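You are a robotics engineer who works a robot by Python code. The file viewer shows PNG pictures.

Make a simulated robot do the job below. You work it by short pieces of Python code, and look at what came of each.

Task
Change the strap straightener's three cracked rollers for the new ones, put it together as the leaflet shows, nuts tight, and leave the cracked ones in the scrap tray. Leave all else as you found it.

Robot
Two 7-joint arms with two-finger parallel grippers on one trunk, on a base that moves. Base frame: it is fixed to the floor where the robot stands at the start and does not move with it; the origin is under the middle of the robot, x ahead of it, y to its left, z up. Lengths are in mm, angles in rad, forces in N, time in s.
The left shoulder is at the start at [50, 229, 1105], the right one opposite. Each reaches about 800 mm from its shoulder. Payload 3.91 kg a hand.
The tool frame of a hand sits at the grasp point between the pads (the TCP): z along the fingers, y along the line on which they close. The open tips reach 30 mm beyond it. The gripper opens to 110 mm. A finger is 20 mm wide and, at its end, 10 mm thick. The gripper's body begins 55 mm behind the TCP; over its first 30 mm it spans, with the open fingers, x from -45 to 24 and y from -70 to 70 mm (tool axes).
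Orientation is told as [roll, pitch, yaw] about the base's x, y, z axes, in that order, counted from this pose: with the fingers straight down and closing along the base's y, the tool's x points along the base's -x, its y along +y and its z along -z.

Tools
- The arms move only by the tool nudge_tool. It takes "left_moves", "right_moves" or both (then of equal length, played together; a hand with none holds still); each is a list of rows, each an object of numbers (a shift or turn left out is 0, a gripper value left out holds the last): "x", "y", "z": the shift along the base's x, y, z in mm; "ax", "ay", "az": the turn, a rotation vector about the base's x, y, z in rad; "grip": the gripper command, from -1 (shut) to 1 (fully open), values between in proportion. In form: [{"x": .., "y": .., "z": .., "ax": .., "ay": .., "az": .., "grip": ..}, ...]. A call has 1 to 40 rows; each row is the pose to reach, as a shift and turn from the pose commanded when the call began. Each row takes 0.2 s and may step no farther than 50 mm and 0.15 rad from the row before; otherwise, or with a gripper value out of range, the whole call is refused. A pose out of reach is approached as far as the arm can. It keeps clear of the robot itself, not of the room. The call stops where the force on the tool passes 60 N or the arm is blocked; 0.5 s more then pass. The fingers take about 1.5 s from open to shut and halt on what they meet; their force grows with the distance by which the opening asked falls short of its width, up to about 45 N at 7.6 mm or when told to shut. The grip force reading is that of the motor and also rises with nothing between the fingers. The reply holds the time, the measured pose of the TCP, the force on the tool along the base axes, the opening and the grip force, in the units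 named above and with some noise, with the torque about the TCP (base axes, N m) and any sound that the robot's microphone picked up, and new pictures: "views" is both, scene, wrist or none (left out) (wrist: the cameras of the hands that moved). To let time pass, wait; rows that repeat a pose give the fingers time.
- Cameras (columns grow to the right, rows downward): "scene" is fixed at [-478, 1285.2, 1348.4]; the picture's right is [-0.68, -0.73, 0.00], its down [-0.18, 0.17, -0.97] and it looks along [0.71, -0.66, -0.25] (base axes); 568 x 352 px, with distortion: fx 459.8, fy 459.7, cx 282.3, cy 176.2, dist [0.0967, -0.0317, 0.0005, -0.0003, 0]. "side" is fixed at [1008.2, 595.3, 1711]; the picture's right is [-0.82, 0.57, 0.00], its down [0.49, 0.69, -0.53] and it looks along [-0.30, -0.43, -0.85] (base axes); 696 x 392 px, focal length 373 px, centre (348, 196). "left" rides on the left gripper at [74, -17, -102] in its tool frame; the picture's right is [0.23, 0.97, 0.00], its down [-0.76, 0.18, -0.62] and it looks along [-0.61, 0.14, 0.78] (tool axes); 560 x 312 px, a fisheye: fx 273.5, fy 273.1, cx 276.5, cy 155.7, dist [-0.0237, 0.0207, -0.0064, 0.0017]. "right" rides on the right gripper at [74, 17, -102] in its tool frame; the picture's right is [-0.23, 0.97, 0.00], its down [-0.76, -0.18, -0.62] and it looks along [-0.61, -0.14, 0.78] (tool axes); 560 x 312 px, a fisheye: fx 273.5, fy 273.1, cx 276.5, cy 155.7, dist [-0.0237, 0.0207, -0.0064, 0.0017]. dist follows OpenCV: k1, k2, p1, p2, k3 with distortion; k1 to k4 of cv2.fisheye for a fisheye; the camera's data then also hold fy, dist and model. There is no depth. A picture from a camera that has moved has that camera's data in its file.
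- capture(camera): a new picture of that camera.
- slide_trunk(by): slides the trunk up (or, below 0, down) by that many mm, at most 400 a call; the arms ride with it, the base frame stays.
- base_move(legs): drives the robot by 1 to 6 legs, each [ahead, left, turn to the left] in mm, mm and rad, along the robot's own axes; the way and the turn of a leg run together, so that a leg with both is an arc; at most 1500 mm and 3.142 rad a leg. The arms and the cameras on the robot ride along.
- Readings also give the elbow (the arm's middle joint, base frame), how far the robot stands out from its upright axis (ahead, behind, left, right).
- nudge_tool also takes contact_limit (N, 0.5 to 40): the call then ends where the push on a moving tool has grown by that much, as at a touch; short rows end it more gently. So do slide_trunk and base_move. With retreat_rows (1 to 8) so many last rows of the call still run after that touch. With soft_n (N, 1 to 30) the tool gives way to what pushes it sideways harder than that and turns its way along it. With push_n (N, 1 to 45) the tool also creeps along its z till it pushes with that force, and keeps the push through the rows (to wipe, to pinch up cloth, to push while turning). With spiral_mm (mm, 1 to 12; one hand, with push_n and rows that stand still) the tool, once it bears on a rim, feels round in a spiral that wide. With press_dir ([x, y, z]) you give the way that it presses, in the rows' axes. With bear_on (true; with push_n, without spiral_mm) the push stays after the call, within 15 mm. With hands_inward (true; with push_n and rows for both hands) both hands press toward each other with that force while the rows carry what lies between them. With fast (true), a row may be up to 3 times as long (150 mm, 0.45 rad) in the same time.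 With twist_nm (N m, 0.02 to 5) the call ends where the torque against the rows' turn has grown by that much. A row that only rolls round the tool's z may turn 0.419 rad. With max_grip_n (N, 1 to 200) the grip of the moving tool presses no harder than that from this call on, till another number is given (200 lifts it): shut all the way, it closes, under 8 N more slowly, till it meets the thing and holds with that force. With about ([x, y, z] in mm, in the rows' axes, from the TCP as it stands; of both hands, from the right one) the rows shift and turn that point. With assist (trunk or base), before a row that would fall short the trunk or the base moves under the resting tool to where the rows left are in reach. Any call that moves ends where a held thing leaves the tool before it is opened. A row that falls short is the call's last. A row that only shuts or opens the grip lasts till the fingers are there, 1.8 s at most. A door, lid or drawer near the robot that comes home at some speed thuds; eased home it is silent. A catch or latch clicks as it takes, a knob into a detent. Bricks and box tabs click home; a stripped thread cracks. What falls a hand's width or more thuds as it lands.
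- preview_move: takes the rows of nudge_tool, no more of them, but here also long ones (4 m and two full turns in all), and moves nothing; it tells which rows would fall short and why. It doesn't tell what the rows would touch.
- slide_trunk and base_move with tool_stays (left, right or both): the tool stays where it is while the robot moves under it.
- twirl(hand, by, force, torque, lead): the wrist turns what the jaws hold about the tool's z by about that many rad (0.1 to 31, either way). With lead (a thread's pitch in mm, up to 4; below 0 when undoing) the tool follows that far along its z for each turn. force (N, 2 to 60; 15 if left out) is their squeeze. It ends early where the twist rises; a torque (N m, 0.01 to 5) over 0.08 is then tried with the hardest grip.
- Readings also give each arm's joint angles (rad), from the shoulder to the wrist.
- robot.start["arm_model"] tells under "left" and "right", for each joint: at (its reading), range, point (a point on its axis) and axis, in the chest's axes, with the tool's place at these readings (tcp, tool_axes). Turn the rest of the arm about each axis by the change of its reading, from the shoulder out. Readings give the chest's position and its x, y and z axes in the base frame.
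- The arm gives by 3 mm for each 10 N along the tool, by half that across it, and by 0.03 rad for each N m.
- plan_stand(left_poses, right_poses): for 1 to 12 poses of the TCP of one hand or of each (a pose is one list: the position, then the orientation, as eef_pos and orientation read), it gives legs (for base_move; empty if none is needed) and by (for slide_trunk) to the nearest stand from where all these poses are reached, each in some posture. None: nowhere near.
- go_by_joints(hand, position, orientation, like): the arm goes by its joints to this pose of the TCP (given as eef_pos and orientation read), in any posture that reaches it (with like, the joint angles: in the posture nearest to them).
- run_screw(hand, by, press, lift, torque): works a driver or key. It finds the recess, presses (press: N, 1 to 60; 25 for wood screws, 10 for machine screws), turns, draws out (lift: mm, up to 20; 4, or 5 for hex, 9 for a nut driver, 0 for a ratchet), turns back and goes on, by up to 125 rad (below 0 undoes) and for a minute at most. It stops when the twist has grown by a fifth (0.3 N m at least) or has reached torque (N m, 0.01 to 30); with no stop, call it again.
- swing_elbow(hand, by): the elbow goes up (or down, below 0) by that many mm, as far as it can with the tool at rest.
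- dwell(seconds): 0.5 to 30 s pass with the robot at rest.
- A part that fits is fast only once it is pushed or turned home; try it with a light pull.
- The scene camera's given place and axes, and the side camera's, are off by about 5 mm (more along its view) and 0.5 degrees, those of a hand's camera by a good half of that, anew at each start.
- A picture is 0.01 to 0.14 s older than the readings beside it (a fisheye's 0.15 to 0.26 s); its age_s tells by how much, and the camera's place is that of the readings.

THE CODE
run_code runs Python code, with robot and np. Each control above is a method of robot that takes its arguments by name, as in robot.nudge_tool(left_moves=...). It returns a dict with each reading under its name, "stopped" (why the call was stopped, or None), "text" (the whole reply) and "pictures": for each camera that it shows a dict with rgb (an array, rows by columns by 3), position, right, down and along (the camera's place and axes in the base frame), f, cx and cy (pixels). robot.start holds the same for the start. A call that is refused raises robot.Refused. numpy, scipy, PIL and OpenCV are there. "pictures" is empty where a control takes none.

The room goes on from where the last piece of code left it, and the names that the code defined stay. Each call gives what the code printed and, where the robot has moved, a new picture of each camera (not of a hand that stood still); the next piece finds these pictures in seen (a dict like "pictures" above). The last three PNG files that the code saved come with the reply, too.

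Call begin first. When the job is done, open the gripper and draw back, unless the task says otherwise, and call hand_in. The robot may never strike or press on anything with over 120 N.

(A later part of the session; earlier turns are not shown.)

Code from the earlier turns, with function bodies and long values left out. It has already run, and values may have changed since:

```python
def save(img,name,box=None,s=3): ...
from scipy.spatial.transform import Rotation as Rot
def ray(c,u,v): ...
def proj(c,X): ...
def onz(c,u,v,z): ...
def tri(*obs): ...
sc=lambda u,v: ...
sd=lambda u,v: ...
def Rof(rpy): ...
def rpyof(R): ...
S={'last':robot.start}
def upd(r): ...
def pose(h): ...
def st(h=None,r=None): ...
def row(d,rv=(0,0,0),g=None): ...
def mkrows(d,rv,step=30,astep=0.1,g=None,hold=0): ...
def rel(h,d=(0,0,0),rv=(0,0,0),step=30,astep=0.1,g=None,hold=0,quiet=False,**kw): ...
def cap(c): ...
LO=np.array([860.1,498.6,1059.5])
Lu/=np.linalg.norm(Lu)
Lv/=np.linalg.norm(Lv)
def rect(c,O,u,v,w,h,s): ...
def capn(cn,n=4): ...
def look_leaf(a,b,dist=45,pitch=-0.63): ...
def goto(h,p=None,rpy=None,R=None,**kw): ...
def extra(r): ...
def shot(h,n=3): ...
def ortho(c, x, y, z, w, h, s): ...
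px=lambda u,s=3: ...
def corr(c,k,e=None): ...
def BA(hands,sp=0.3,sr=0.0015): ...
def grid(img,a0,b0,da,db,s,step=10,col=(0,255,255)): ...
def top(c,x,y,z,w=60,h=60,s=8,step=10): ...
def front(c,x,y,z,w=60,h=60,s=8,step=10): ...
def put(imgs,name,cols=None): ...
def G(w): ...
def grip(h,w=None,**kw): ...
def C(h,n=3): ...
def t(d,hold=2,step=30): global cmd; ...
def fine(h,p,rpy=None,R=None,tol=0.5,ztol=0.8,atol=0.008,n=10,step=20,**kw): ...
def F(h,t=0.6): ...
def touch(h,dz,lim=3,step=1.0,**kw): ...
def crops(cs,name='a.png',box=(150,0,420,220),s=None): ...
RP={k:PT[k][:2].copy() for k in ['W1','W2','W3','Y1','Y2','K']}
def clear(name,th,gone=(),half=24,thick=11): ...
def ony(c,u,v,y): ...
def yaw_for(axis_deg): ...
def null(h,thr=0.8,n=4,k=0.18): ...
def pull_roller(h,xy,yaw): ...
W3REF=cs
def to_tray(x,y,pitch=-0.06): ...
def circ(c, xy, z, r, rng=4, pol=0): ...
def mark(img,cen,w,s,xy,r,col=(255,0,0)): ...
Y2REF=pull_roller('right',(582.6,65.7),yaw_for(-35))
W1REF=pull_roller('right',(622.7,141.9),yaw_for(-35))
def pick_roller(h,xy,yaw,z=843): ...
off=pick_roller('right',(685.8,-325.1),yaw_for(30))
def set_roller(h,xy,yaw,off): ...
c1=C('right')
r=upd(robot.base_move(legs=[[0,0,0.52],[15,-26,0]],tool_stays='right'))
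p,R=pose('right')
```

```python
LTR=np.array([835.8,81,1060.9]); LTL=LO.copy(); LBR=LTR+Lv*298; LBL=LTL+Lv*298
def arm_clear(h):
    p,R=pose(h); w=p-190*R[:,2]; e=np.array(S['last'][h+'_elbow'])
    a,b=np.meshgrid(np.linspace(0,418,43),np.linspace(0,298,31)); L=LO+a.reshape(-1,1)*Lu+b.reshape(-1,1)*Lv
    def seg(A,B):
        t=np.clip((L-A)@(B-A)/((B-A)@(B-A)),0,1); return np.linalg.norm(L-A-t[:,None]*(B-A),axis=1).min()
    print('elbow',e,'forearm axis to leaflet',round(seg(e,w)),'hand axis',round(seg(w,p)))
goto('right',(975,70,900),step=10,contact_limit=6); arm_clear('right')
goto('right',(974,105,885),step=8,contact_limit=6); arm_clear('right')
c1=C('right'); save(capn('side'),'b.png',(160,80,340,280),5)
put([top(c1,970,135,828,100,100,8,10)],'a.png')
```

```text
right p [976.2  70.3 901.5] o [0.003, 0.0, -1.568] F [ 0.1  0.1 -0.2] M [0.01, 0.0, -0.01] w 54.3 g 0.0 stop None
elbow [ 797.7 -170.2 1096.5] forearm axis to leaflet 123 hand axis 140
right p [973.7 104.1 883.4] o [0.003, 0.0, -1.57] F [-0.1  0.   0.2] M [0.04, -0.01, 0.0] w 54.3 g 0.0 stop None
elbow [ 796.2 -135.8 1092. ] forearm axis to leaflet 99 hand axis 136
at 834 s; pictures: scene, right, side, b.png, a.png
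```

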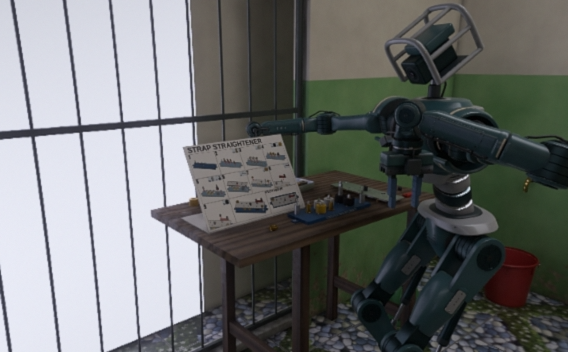

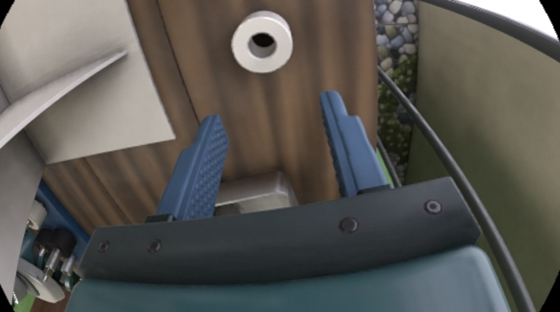

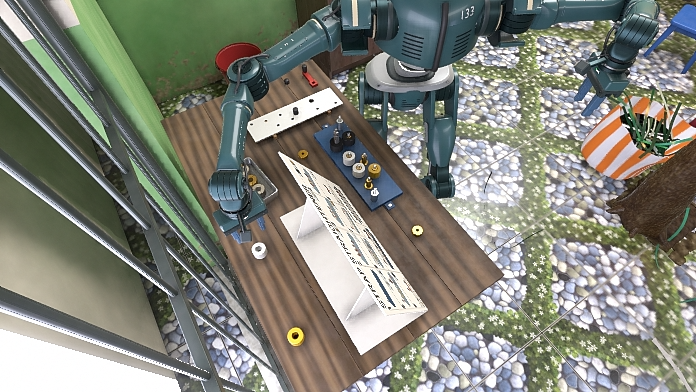

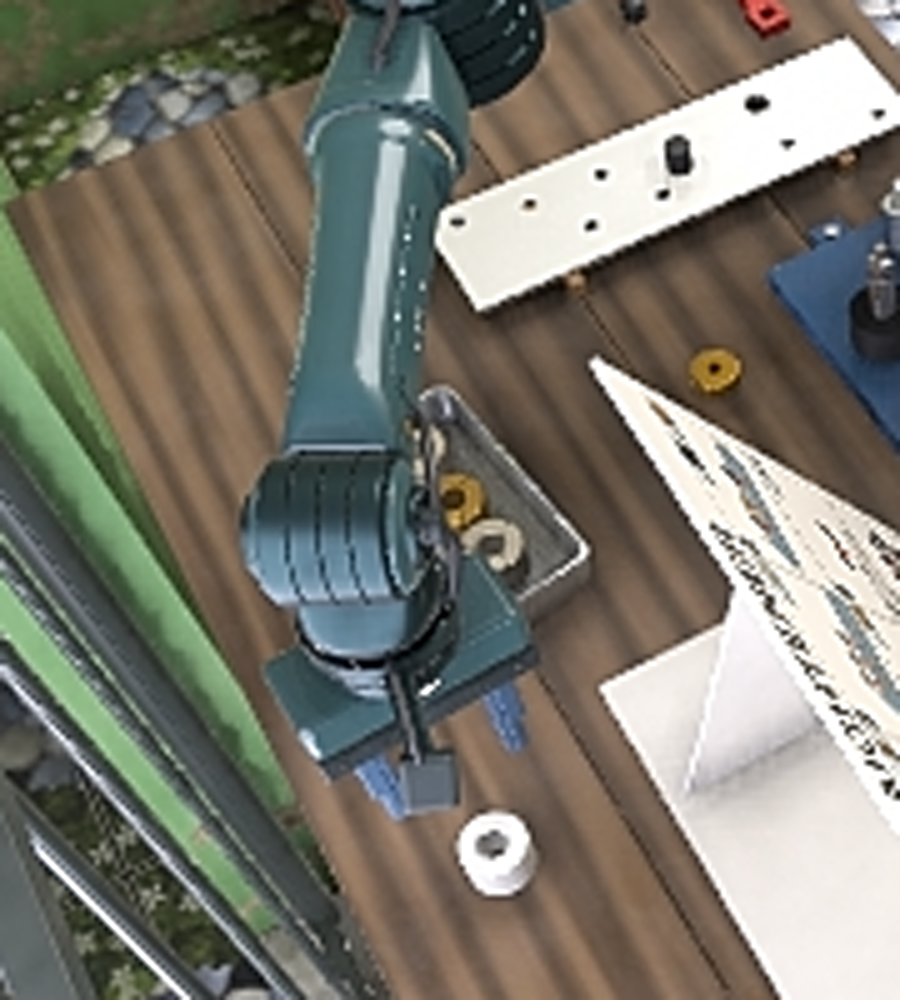

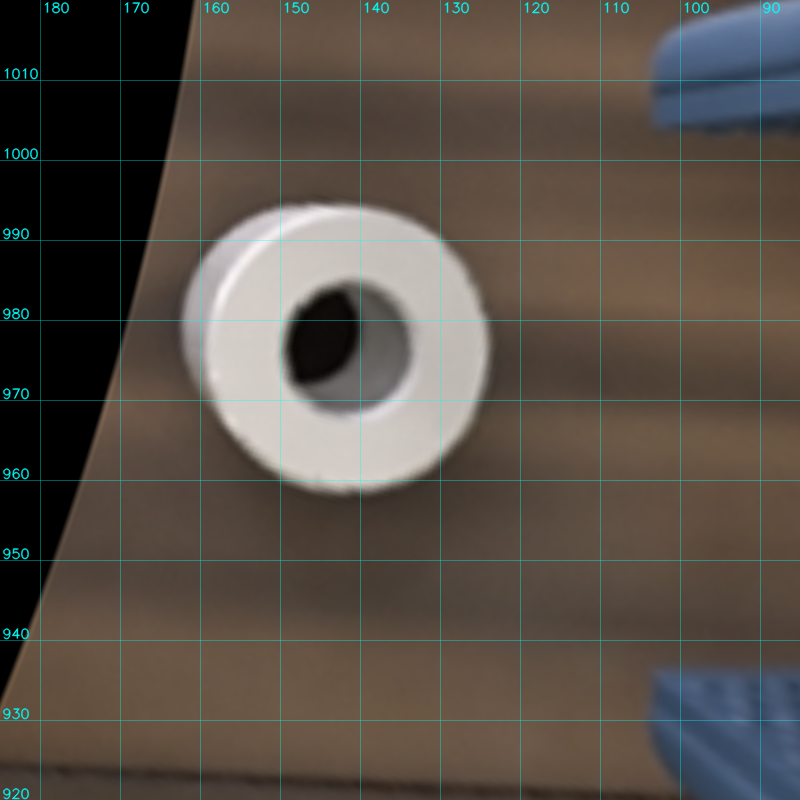

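```python
goto('right',(976.4,141.3,875),step=6,contact_limit=5); arm_clear('right')
off=pick_roller('right',(976.4,141.3),-np.pi/2); arm_clear('right')
rel('right',(0,-5,40),step=8); arm_clear('right')
goto('right',(975,70,915),step=10)
goto('right',(965,-70,950),step=15)
goto('right',(850,-130,965),step=20)
```

```text
right p [975.1 142.9 876.2] o [0.003, 0.002, -1.568] F [-0.3 -0.2  0.8] M [-0.02, 0.01, -0.03] w 54.3 g 0.1 stop None
elbow [ 792.   -94.3 1087.8] forearm axis to leaflet 74 hand axis 135
right p [975.1 141.6 865.8] o [0.005, 0.001, -1.571] F [ 0.7 -0.7 -0.4] M [0.01, 0.01, 0.02] w 54.3 g 0.1 stop None
OFF 1.6 right joints allow a turn about the tool's z of: [3.491, -2.269] | stops so far: 1
right p [976.9 141.4 842.4] o [-0.004, -0.008, -1.57] F [ 0.1 -0.2  0. ] M [0.02, -0.01, 0.0] w 54.3 g 0.0 stop None
right p [977.  141.5 842.5] o [-0.003, -0.002, -1.569] F [-0.5 -0.1 -0.4] M [0.03, -0.03, 0.0] w 34.7 g 26.4 stop None
right mean F [ 0.11 -0.32  0.14] M [-0.03, 0.02, 0.0] p [977.0, 141.5, 842.5]
in hand [ 1.28  2.05 14.49]
elbow [ 785.2  -88.3 1074.6] forearm axis to leaflet 70 hand axis 141
right p [976.8 136.7 884.3] o [-0.003, -0.002, -1.569] F [-0.1  0.3 -0.7] M [-0.01, 0.03, 0.0] w 34.7 g 26.5 stop None
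elbow [ 790.3  -94.9 1088.3] forearm axis to leaflet 78 hand axis 138
right p [975.6  70.  913.9] o [-0.003, -0.002, -1.569] F [ 0.7  0.2 -1.2] M [0.03, 0.02, 0.0] w 34.7 g 26.3 stop None
right p [965.5 -69.6 950.4] o [-0.003, -0.002, -1.569] F [-0.1  0.6  0.2] M [0.04, 0.04, 0.0] w 34.7 g 26.7 stop None
right p [ 848.9 -130.4  962.7] o [-0.002, 0.0, -1.569] F [0.  0.  0.6] M [0.0, -0.02, 0.02] w 34.7 g 26.6 stop None
at 853 s; pictures: scene, right, side, a.png
```

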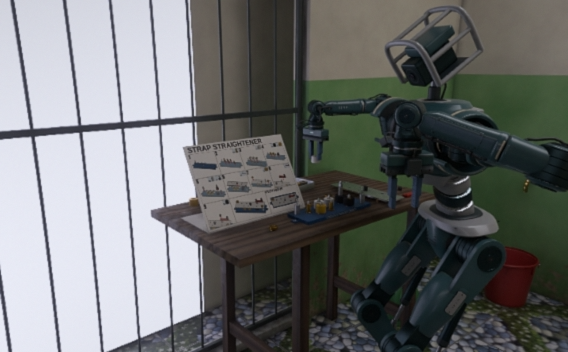

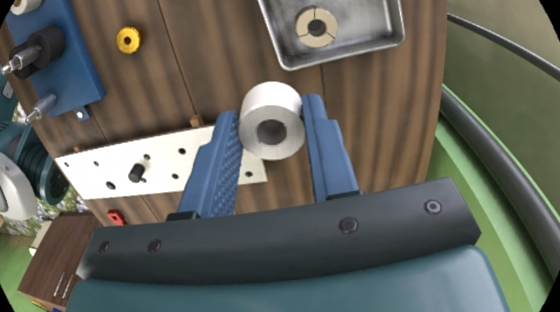

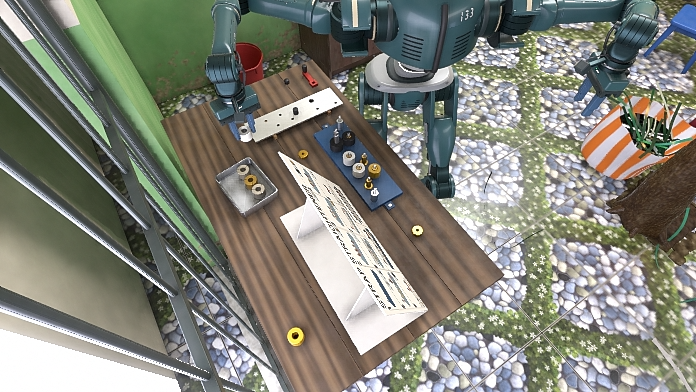

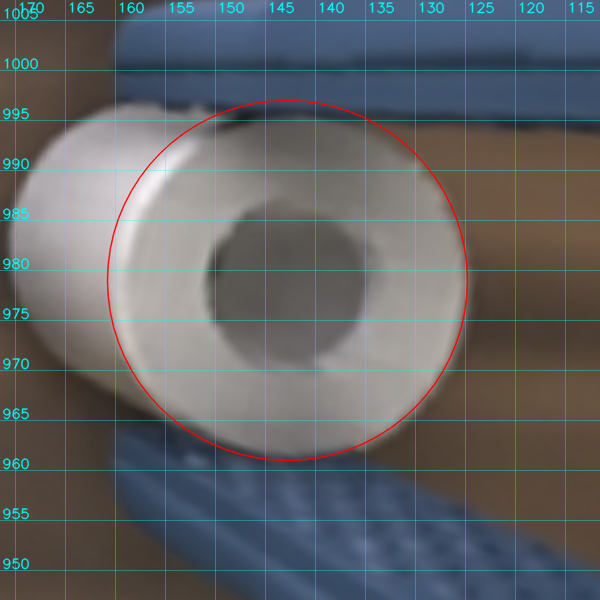

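```python
r=upd(robot.base_move(legs=[[0,0,-1.034]],tool_stays='right')); print(r['robot x, y, heading'],r['stopped'],r['right_elbow']); st()
goto('right',(700,-150,965),step=20)
x,y,hd=r['robot x, y, heading']
r=upd(robot.base_move(legs=[[-25,30-y,-hd]])); print(r['robot x, y, heading'],r['stopped'],r['right_elbow']); st()
goto('right',(623,20,965),(0,0,yaw_for(-35)),step=20)
goto('right',(623,141,950),step=20)
Rw=Rof((0,0,yaw_for(-35)))
fine('right',np.r_[RP['W1'],915]-Rw@[22,0,0],R=Rw,n=3)
c1=C('right',4)
put([top(c1,*RP['W1'],z,50,50,14,5) for z in (856,846)],'b.png')
```

```text
[266.2, -80.1, -0.001] None [625.0, -332.0, 1116.9]
left p [ 562.8  287.7 1038.4] o [0.002, 0.002, 1.519] F [-0.5 -0.2 -0.3] M [0.02, 0.0, 0.0] w 45.0 g 0.0 stop None
right p [ 848.9 -132.3  963.7] o [-0.005, 0.0, -1.575] F [-0.1 -0.1 -0.3] M [-0.04, 0.0, 0.0] w 34.7 g 26.8 stop None
right p [ 700.9 -150.8  963.9] o [-0.005, 0.0, -1.577] F [ 0.8 -0.5 -0.5] M [0.03, 0.0, 0.02] w 34.7 g 26.4 stop None
[241.3, 30.9, 0.005] None [580.8, -317.0, 1099.1]
left p [ 537.2  398.2 1038.3] o [-0.001, 0.002, 1.522] F [ 0.  -0.6  0.5] M [-0.02, 0.0, 0.0] w 45.0 g 0.1 stop None
right p [676.7 -39.2 964.8] o [-0.004, -0.001, -1.572] F [ 0.6  0.1 -0.5] M [0.03, -0.02, -0.01] w 34.7 g 27.1 stop None
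right p [622.5  21.7 965.8] o [0.0, -0.001, -2.18] F [ 0.3 -0.1  0.1] M [0.02, -0.04, 0.01] w 34.7 g 26.7 stop None
right p [623.4 141.5 948.6] o [0.0, 0.0, -2.177] F [-0.4 -0.3 -0.4] M [0.0, -0.01, -0.01] w 34.7 g 27.0 stop None
right p [609.6 123.7 914.4] o [-0.001, 0.001, -2.178] F [-0.4  0.8 -0.5] M [-0.01, 0.01, -0.01] w 34.7 g 26.5 stop None
at 871 s; pictures: scene, right, left, side, b.png
```

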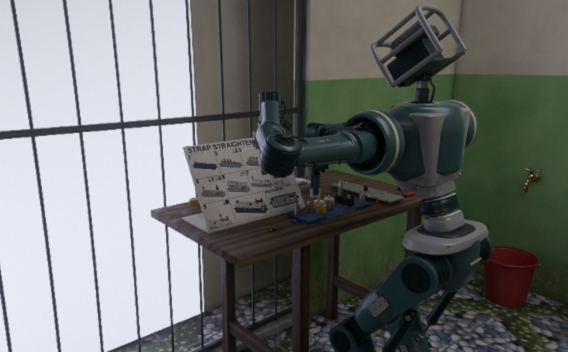

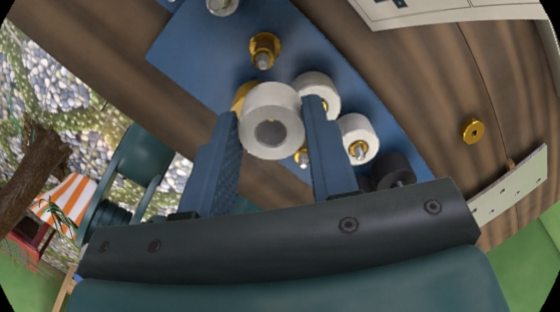

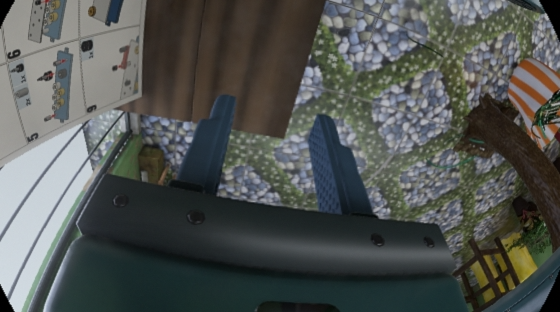

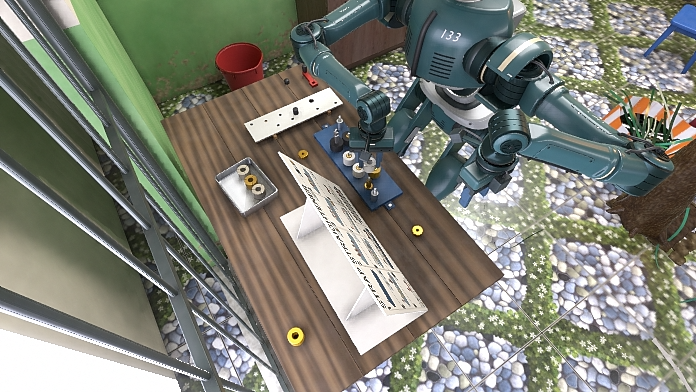

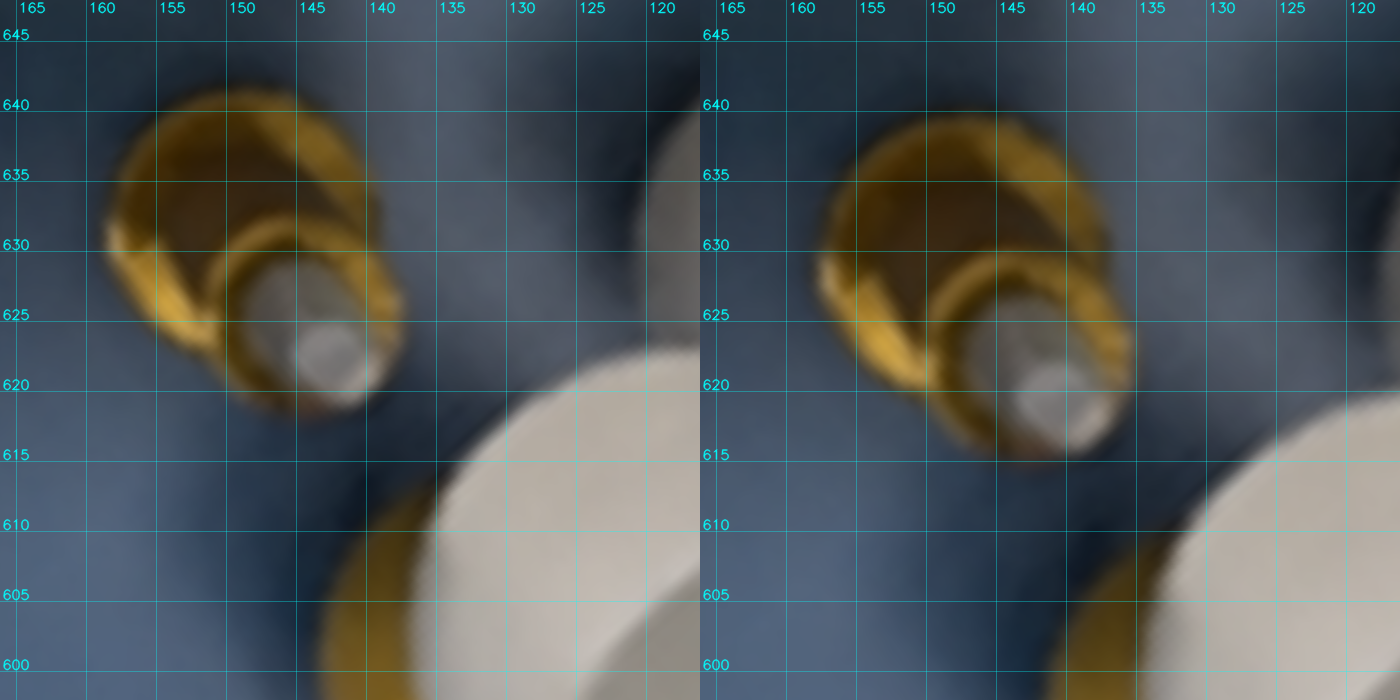

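```python
set_roller('right',(622.7,142.6),yaw_for(-35),np.array([1.0,1.0,14.5]))
```

```text
right p [621.  143.3 904. ] o [0.007, -0.001, -2.175] F [0.3 0.  0.6] M [0.07, 0.01, 0.0] w 34.7 g 26.8 stop None
right p [621.3 142.5 892.2] o [-0.002, -0.004, -2.185] F [-0.6  0.  -1.4] M [0.0, -0.01, 0.04] w 34.7 g 26.2 stop None
right p [621.5 142.8 888.1] o [-0.002, -0.004, -2.185] F [ 0.2 -0.1  1.3] M [0.04, -0.03, 0.03] w 34.7 g 25.6 stop stopped in row 6 (right hand): the force on the tool changed by as much as was asked; the commanded pose now lies on the row's line, as far along as the tool got
null 0 [0.61 0.49 0.26] [621.1, 142.3, 888.4]
z above seat 28.899999999999977
at 878 s; pictures: scene, right, side, a.png
```

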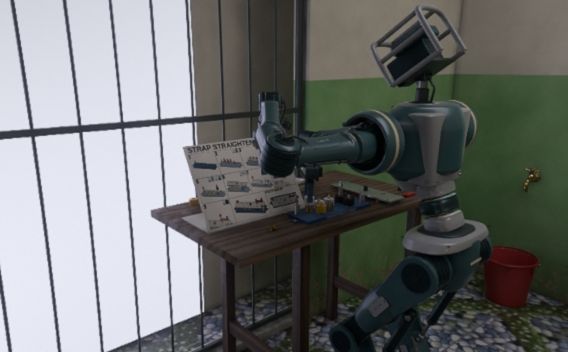

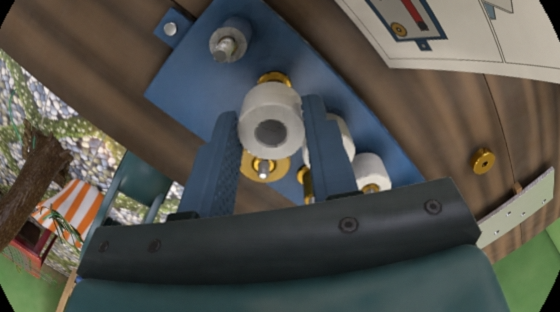

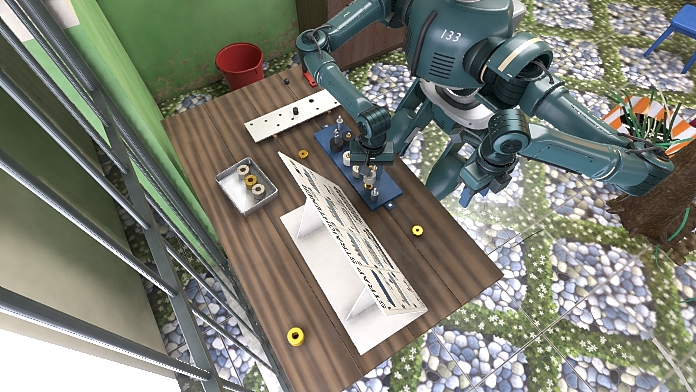

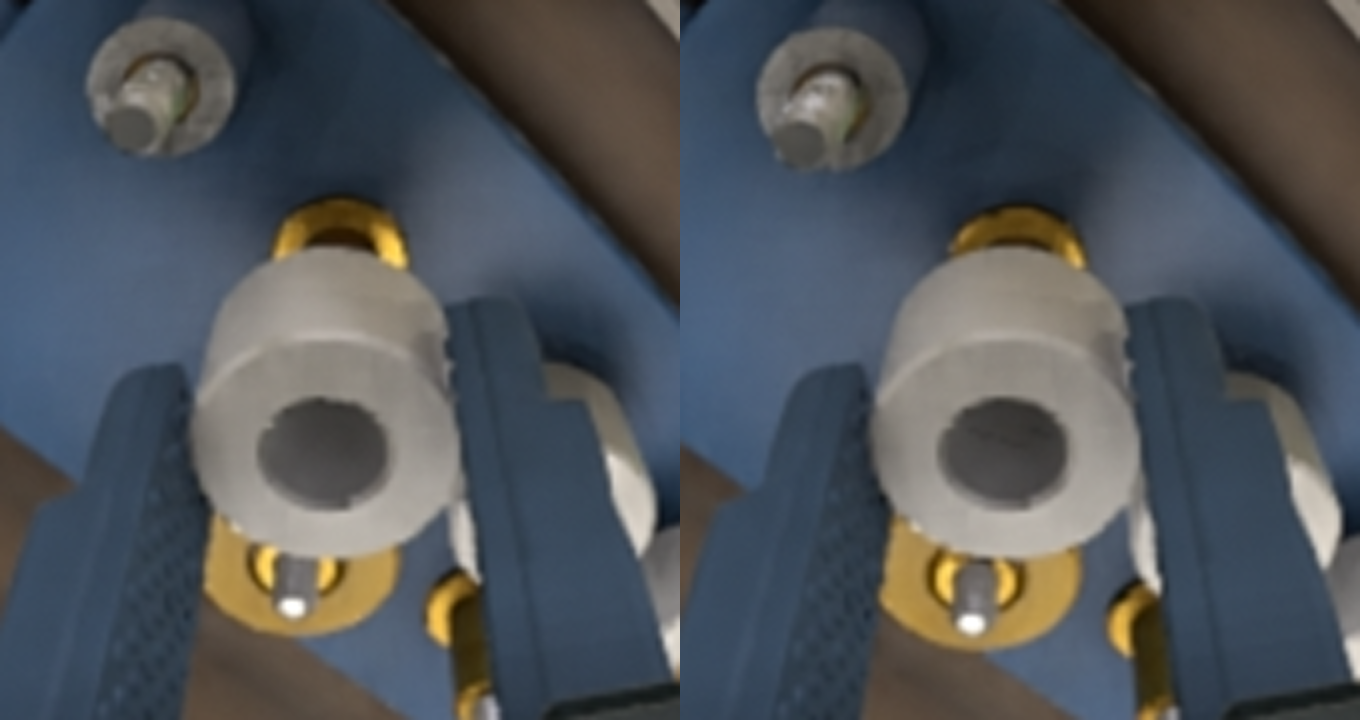

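```python
rel('right',(0.9,0,2),hold=1)
r=touch('right',10,3); null('right')
if pose('right')[0][2]<884:
    r=touch('right',26,3); null('right')
crops([C('right')],box=(190,20,360,200))
```

```text
right p [621.8 141.8 890.1] o [-0.002, -0.002, -2.186] F [-0.3  0.7 -0.1] M [0.03, -0.06, 0.01] w 34.7 g 26.7 stop None
right p [622.1 141.9 887.2] o [-0.002, -0.002, -2.186] F [-0.3 -0.1 -0.1] M [-0.04, 0.01, 0.0] w 34.7 g 26.5 stop stopped in row 6 (right hand): the force on the tool changed by as much as was asked; the commanded pose now lies on the row's line, as far along as the tool got
null 0 [ 0.36  0.27 -0.37] [622.2, 141.9, 887.4]
at 881 s; pictures: scene, side, a.png
```

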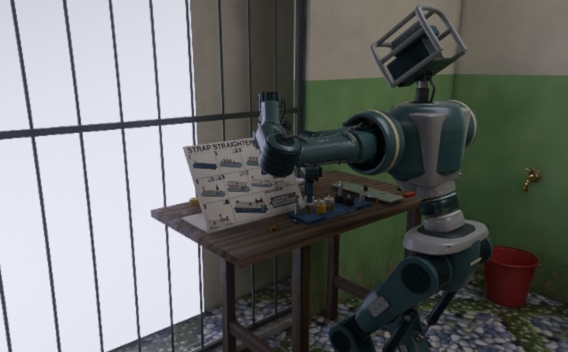

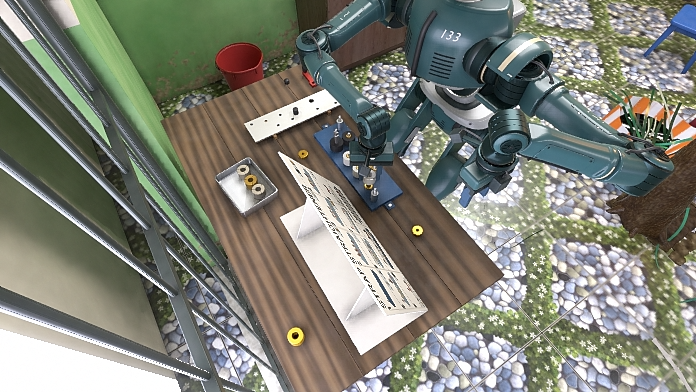

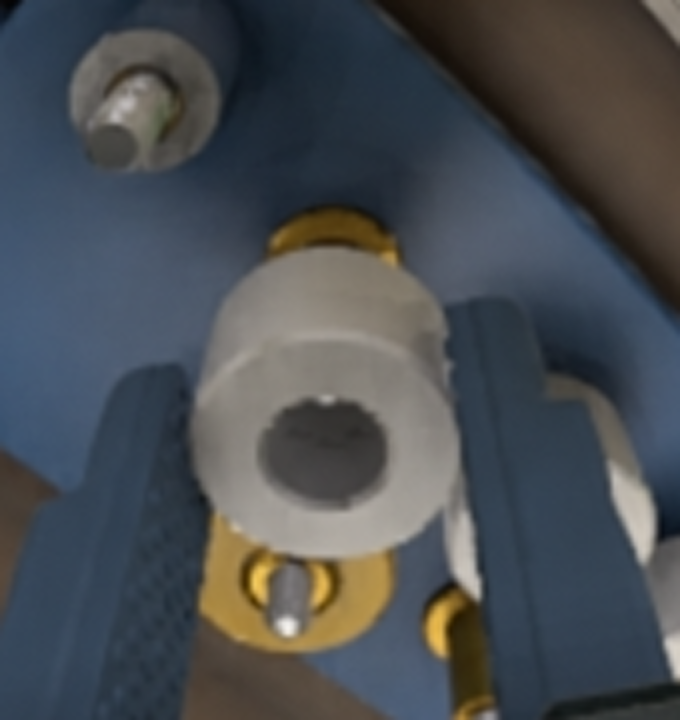

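```python
r=upd(robot.nudge_tool(right_moves=[row((0,0,0))]*5,push_n=5,spiral_mm=2.5)); st('right'); print(extra(r))
F('right')
crops([C('right')],box=(190,20,360,200))
```

```text
right p [624. 142. 861.] o [-0.003, 0.008, -2.183] F [-0.2  1.9  0. ] M [0.04, -0.03, 0.01] w 34.6 g 26.7 stop stopped in row 5 (right hand): it sank and bears again, or is held from two sides; the commanded pose is now the measured one
right joints allow a turn about the tool's z of: [2.443, -3.491] | the right tool went since the first touch: [0.8, -0.3, 0.0] | stops so far: 1 | stopped in row 5 (right hand): it sank and bears again, or is held from two sides; the commanded pose is now the measured one
right mean F [ 0.41  1.66 -0.25] M [0.07, -0.02, 0.0] p [623.9, 142.0, 861.0]
at 890 s; pictures: scene, right, side, a.png
```

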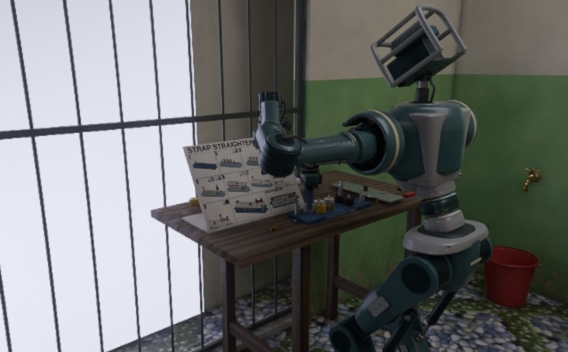

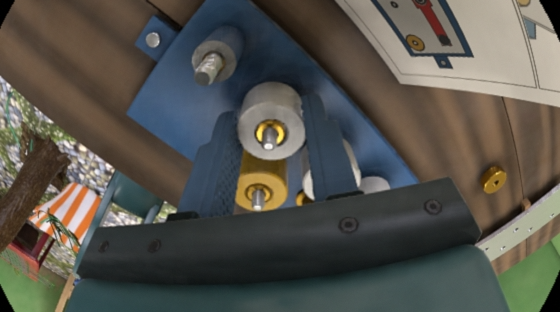

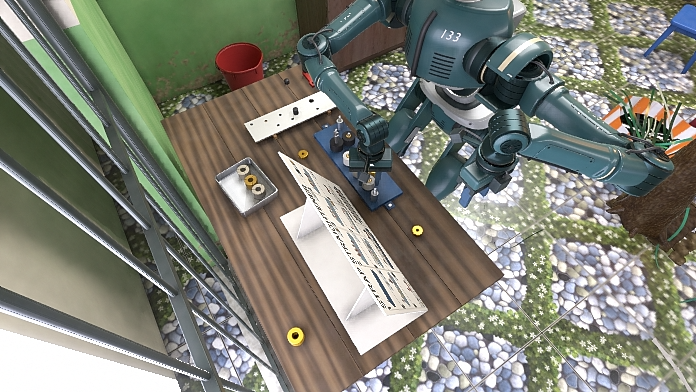

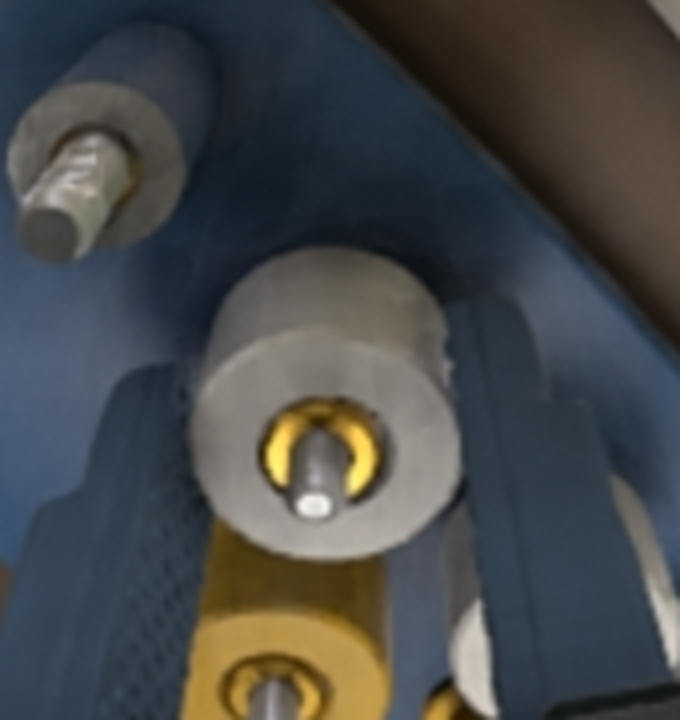

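```python
null('right',thr=1.0,n=2)
grip('right',46)
rel('right',(0,0,40),step=4,contact_limit=4)
c1=C('right')
rel('right',(0,0,65),step=20)
goto('right',(600,-100,1020),(0,0,-1.0),step=25)
crops([c1],box=(130,0,430,200),s=3)
goto('left',(520,430,1080),R=Rot.from_rotvec([0.55,0,0]).as_matrix()@Rof((0,0,1.52)))
c2=C('left'); save(c2['rgb'][::-1,::-1],'b.png',s=3)
put([top(c2,300,1300,0,2400,2400,0.45,200)],'c.png')
```

```text
null 1 [ 0.42  1.85 -0.21] [623.9, 142.0, 861.0]
right p [624.  142.  860.9] o [-0.002, 0.006, -2.18] F [0.3 0.4 0.5] M [0.02, 0.0, 0.01] w 45.7 g 0.0 stop None
right p [624.3 142.1 901. ] o [0.0, 0.006, -2.182] F [-0.4 -0.3  0.3] M [0.0, 0.0, 0.0] w 45.7 g 0.1 stop None
right p [622.2 142.7 966.1] o [0.0, 0.006, -2.18] F [-0.8  0.6  0.2] M [-0.03, -0.01, 0.04] w 45.7 g 0.0 stop None
right p [ 600.  -100.8 1020.2] o [0.003, 0.003, -1.0] F [ 0.6  0.6 -0.3] M [0.0, -0.01, 0.01] w 45.7 g 0.1 stop None
left p [ 520.3  429.6 1081.3] o [0.031, -0.55, 1.509] F [0.2 0.  0. ] M [0.0, -0.04, -0.01] w 45.0 g 0.1 stop None
at 904 s; pictures: scene, right, left, side, a.png, b.png, c.png
```

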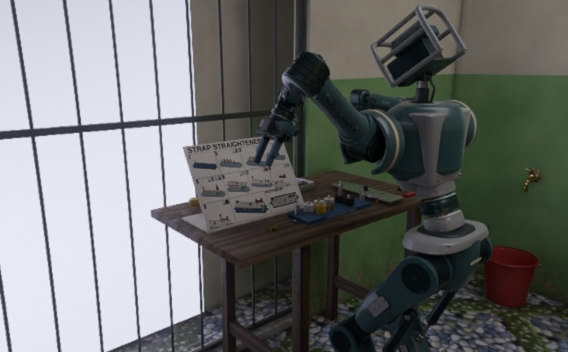

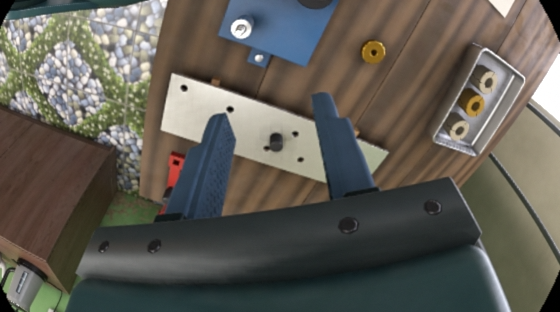

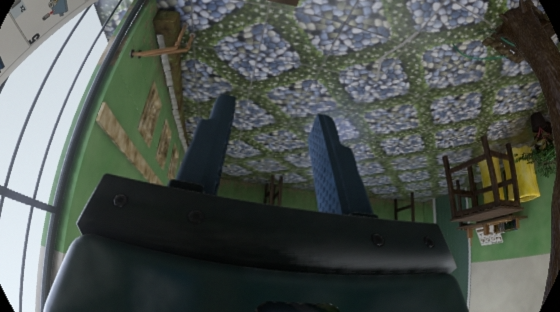

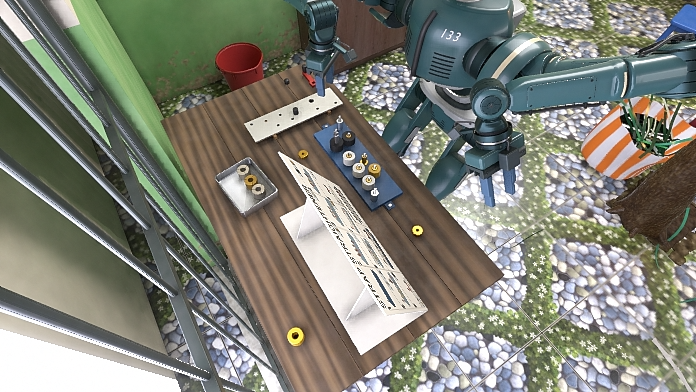

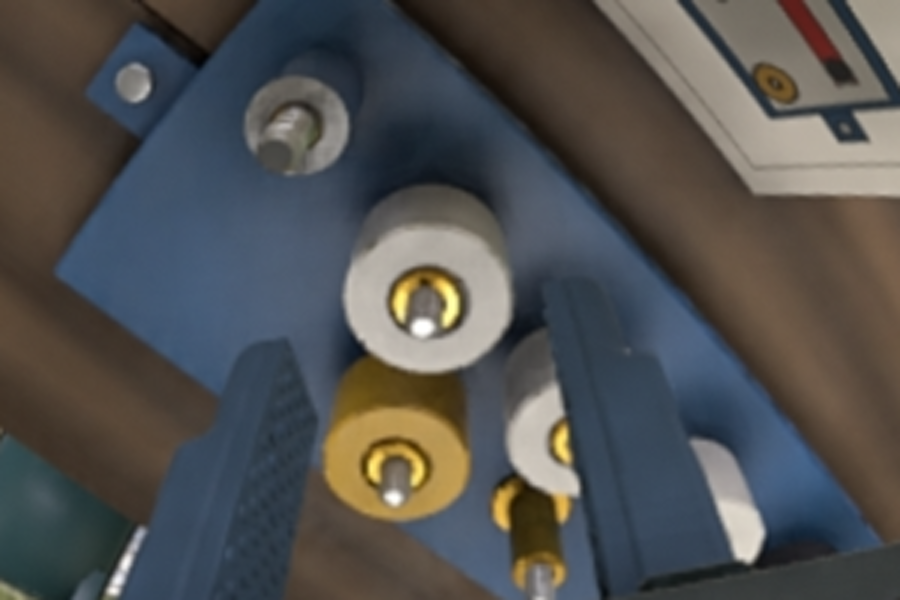

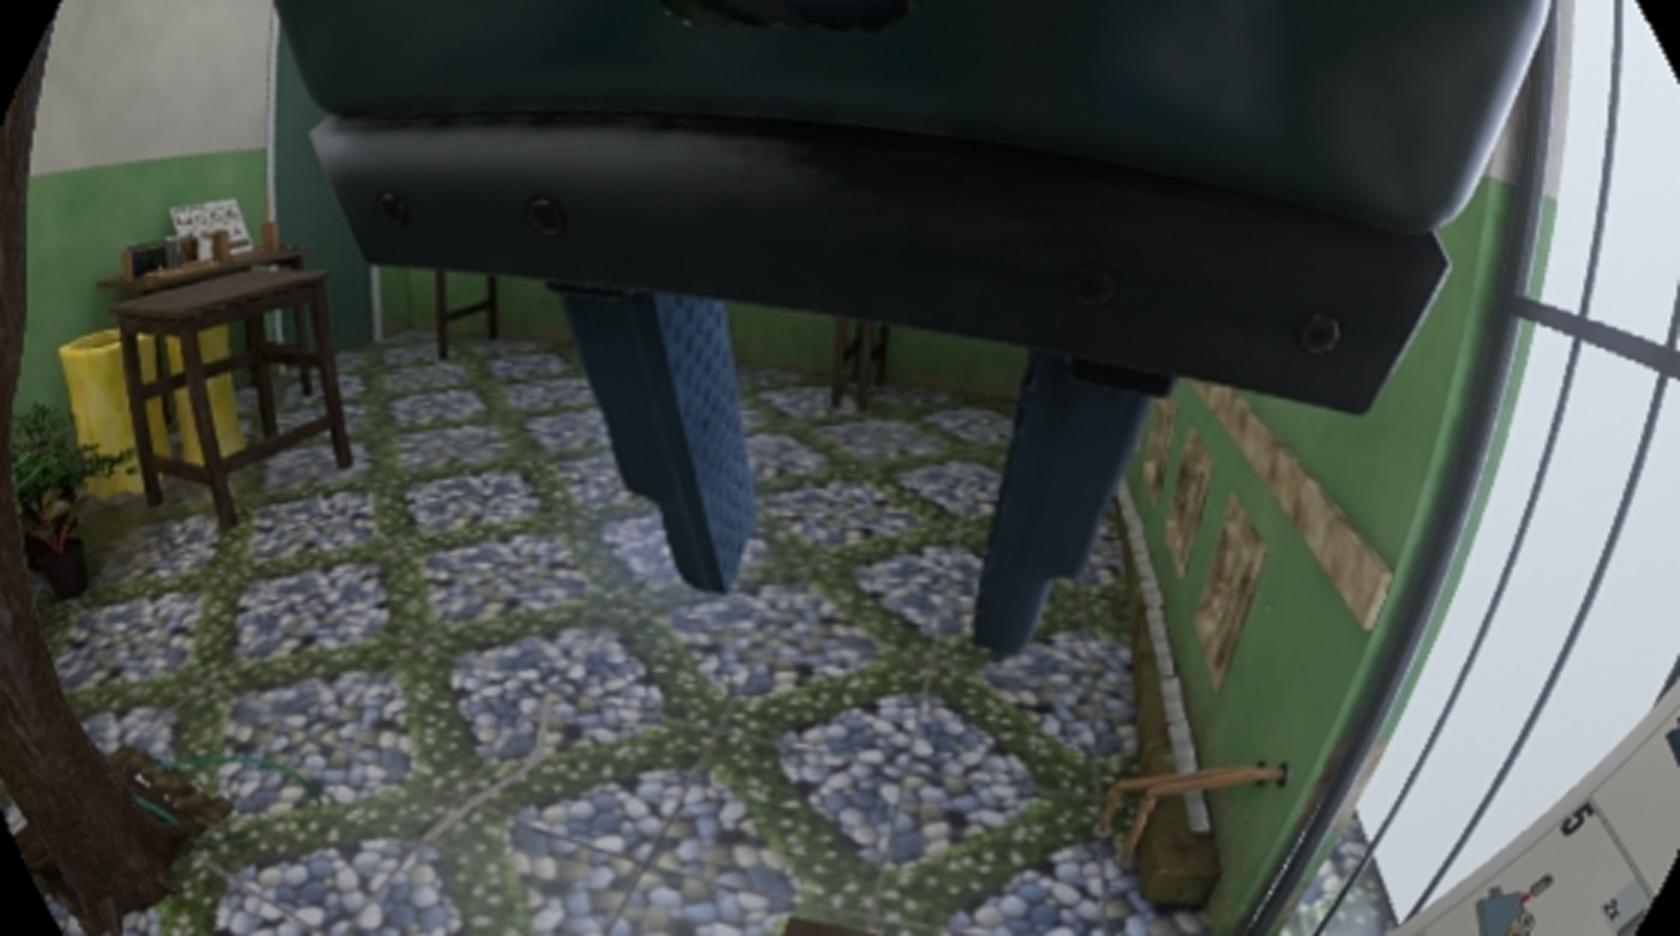

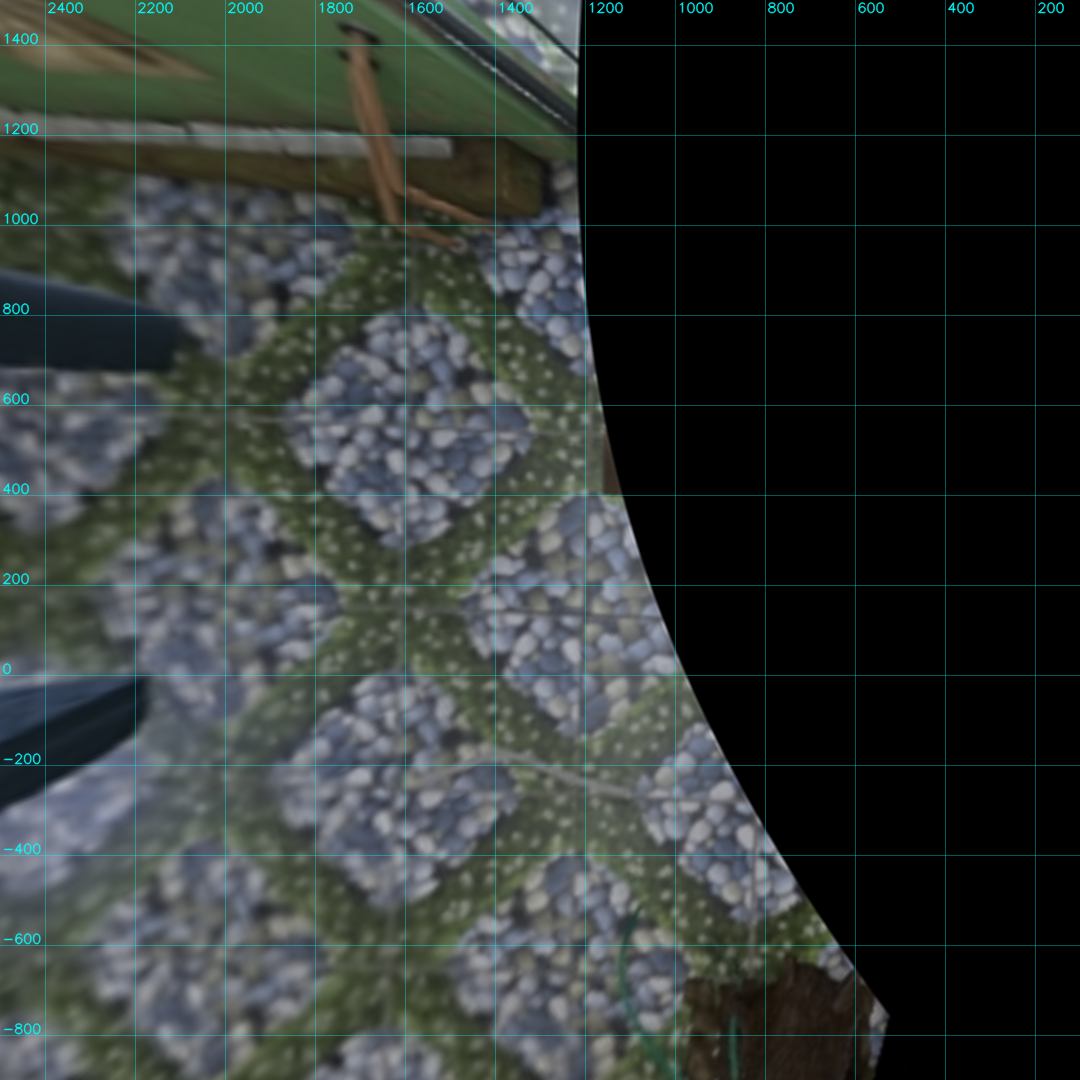

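```python
def drive(x,y,hd=None,**kw):
    X,Y,H=S['last']['robot x, y, heading']; d=np.array([x-X,y-Y]); c,s=np.cos(H),np.sin(H)
    legs=[]
    if np.linalg.norm(d)>5: legs.append([float(c*d[0]+s*d[1]),float(-s*d[0]+c*d[1]),0.])
    if hd is not None and abs(hd-H)>0.01: legs.append([0.,0.,float(hd-H)])
    r=upd(robot.base_move(legs=legs,**kw)); print(r['robot x, y, heading'],r['stopped'],'out',r['stands out'],'elb',r['left_elbow'],r['right_elbow']); st(); return r
goto('left',(540,380,1050),(0,0,1.52))
drive(50,30)
goto('right',(430,-190,1040),(0,0,-0.5))
goto('left',(520,150,1050),(0,0,1.2),g=G(54))
drive(50,800)
drive(300,1070)
```

```text
left p [ 541.7  380.8 1048. ] o [0.001, -0.006, 1.522] F [-0.3  0.4  0.4] M [0.0, -0.01, 0.01] w 45.0 g 0.0 stop None
[45.0, 27.1, -0.003] None out [420.0, 295.0, 590.0, 481.0] elb [95.4, 548.7, 1240.4] [342.0, -387.8, 1148.7]
left p [ 343.   380.4 1050.4] o [-0.001, 0.001, 1.519] F [-0.6 -0.1  0.5] M [-0.01, 0.01, 0.05] w 45.0 g 0.0 stop None
right p [ 404.9 -100.5 1020.8] o [0.003, -0.001, -1.003] F [ 0.1 -0.1 -0.5] M [0.0, 0.0, -0.04] w 45.7 g 0.0 stop None
right p [ 429.  -190.4 1039.2] o [0.003, 0.005, -0.499] F [-0.6 -0.6 -0.7] M [0.02, 0.02, 0.01] w 45.7 g 0.0 stop None
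left p [ 513.7  162.  1049.4] o [-0.005, -0.004, 1.212] F [ 0.6 -0.5 -0.2] M [0.03, -0.02, 0.02] w 54.3 g 0.1 stop None
OFF by 13.6 left hand out of reach, approached as far as the arm can: row 10 (row 10: joint 1, 2 at its end (1 is at the shoulder); short by 15.0 mm and 0.017 rad) | left joints allow a turn about the tool's z of: [2.094, -3.84] | stops so far: 1
[53.8, 794.0, -0.019] None out [529.0, 295.0, 448.0, 537.0] elb [357.4, 1170.9, 1230.5] [285.2, 316.0, 1147.9]
left p [ 524.   917.1 1050.8] o [-0.007, -0.001, 1.195] F [-0.5 -0.4  0.3] M [-0.01, -0.02, 0.0] w 54.3 g 0.0 stop None
right p [ 433.7  565.3 1038.7] o [0.003, 0.007, -0.518] F [ 0.1 -0.3  0. ] M [-0.05, 0.0, 0.0] w 45.7 g 0.0 stop None
[303.5, 1073.5, -0.013] None out [529.0, 295.0, 448.0, 537.0] elb [602.5, 1453.6, 1229.6] [537.6, 601.0, 1148.0]
left p [ 770.2 1202.9 1051. ] o [-0.006, -0.003, 1.205] F [ 0.9 -0.1  0. ] M [0.02, 0.04, -0.03] w 54.3 g 0.1 stop None
right p [ 682.6  851.7 1040.3] o [0.001, 0.006, -0.508] F [-0.5  0.7 -0.2] M [-0.01, 0.05, -0.02] w 45.7 g 0.1 stop None
at 923 s; pictures: scene, right, left, side
```

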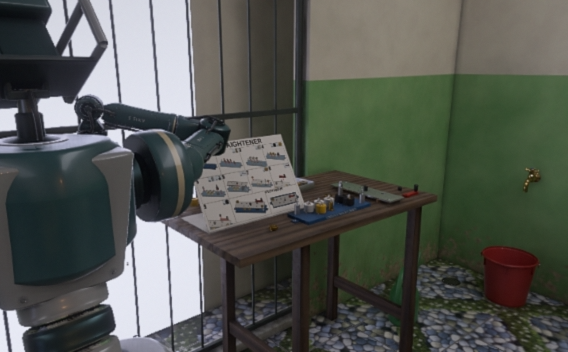

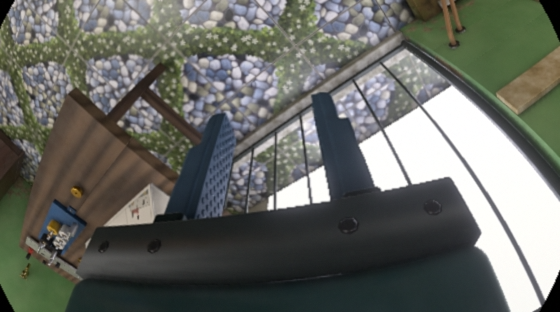

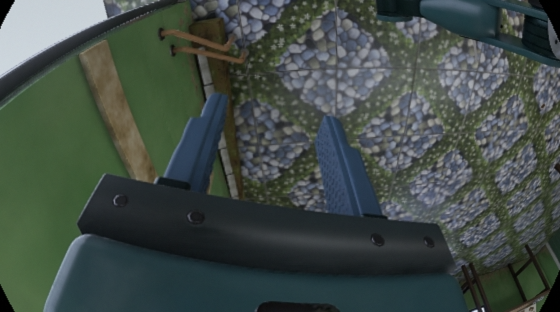

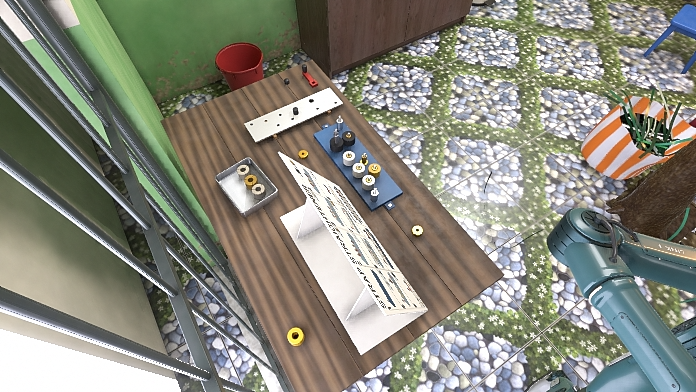

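```python
cr=C('right'); 
put([top(cr,900,900,0,1000,800,1.1,100)],'a.png')
drive(303,1073,-np.pi/2)
print(S['last']['left_joint angles'])
r=upd(robot.swing_elbow(hand='left',by=-100)); print(r['left_elbow'],r['left_joint angles'],r['stands out'],extra(r))
```

```text
[303.7, 1071.4, -1.592] None out [529.0, 295.0, 448.0, 537.0] elb [677.1, 767.6, 1228.7] [-176.7, 839.1, 1149.2]
left p [ 425.   603.7 1050.3] o [-0.003, -0.003, -0.374] F [-0.1  0.2  0.2] M [0.02, 0.03, -0.01] w 54.3 g 0.0 stop None
right p [  74.9  692.4 1039.6] o [0.003, 0.006, -2.089] F [0.1 0.7 0.2] M [0.0, -0.01, 0.04] w 45.7 g 0.0 stop None
[-1.152, 2.562, 1.374, 1.648, -1.227, 1.581, -0.89]
[677.1, 767.6, 1228.7] [-1.152, 2.562, 1.374, 1.649, -1.227, 1.581, -0.89] [529.0, 295.0, 448.0, 536.0] left hand out of reach, approached as far as the arm can: row 1 | stops so far: 1
at 927 s; pictures: scene, right, left, side, a.png
```

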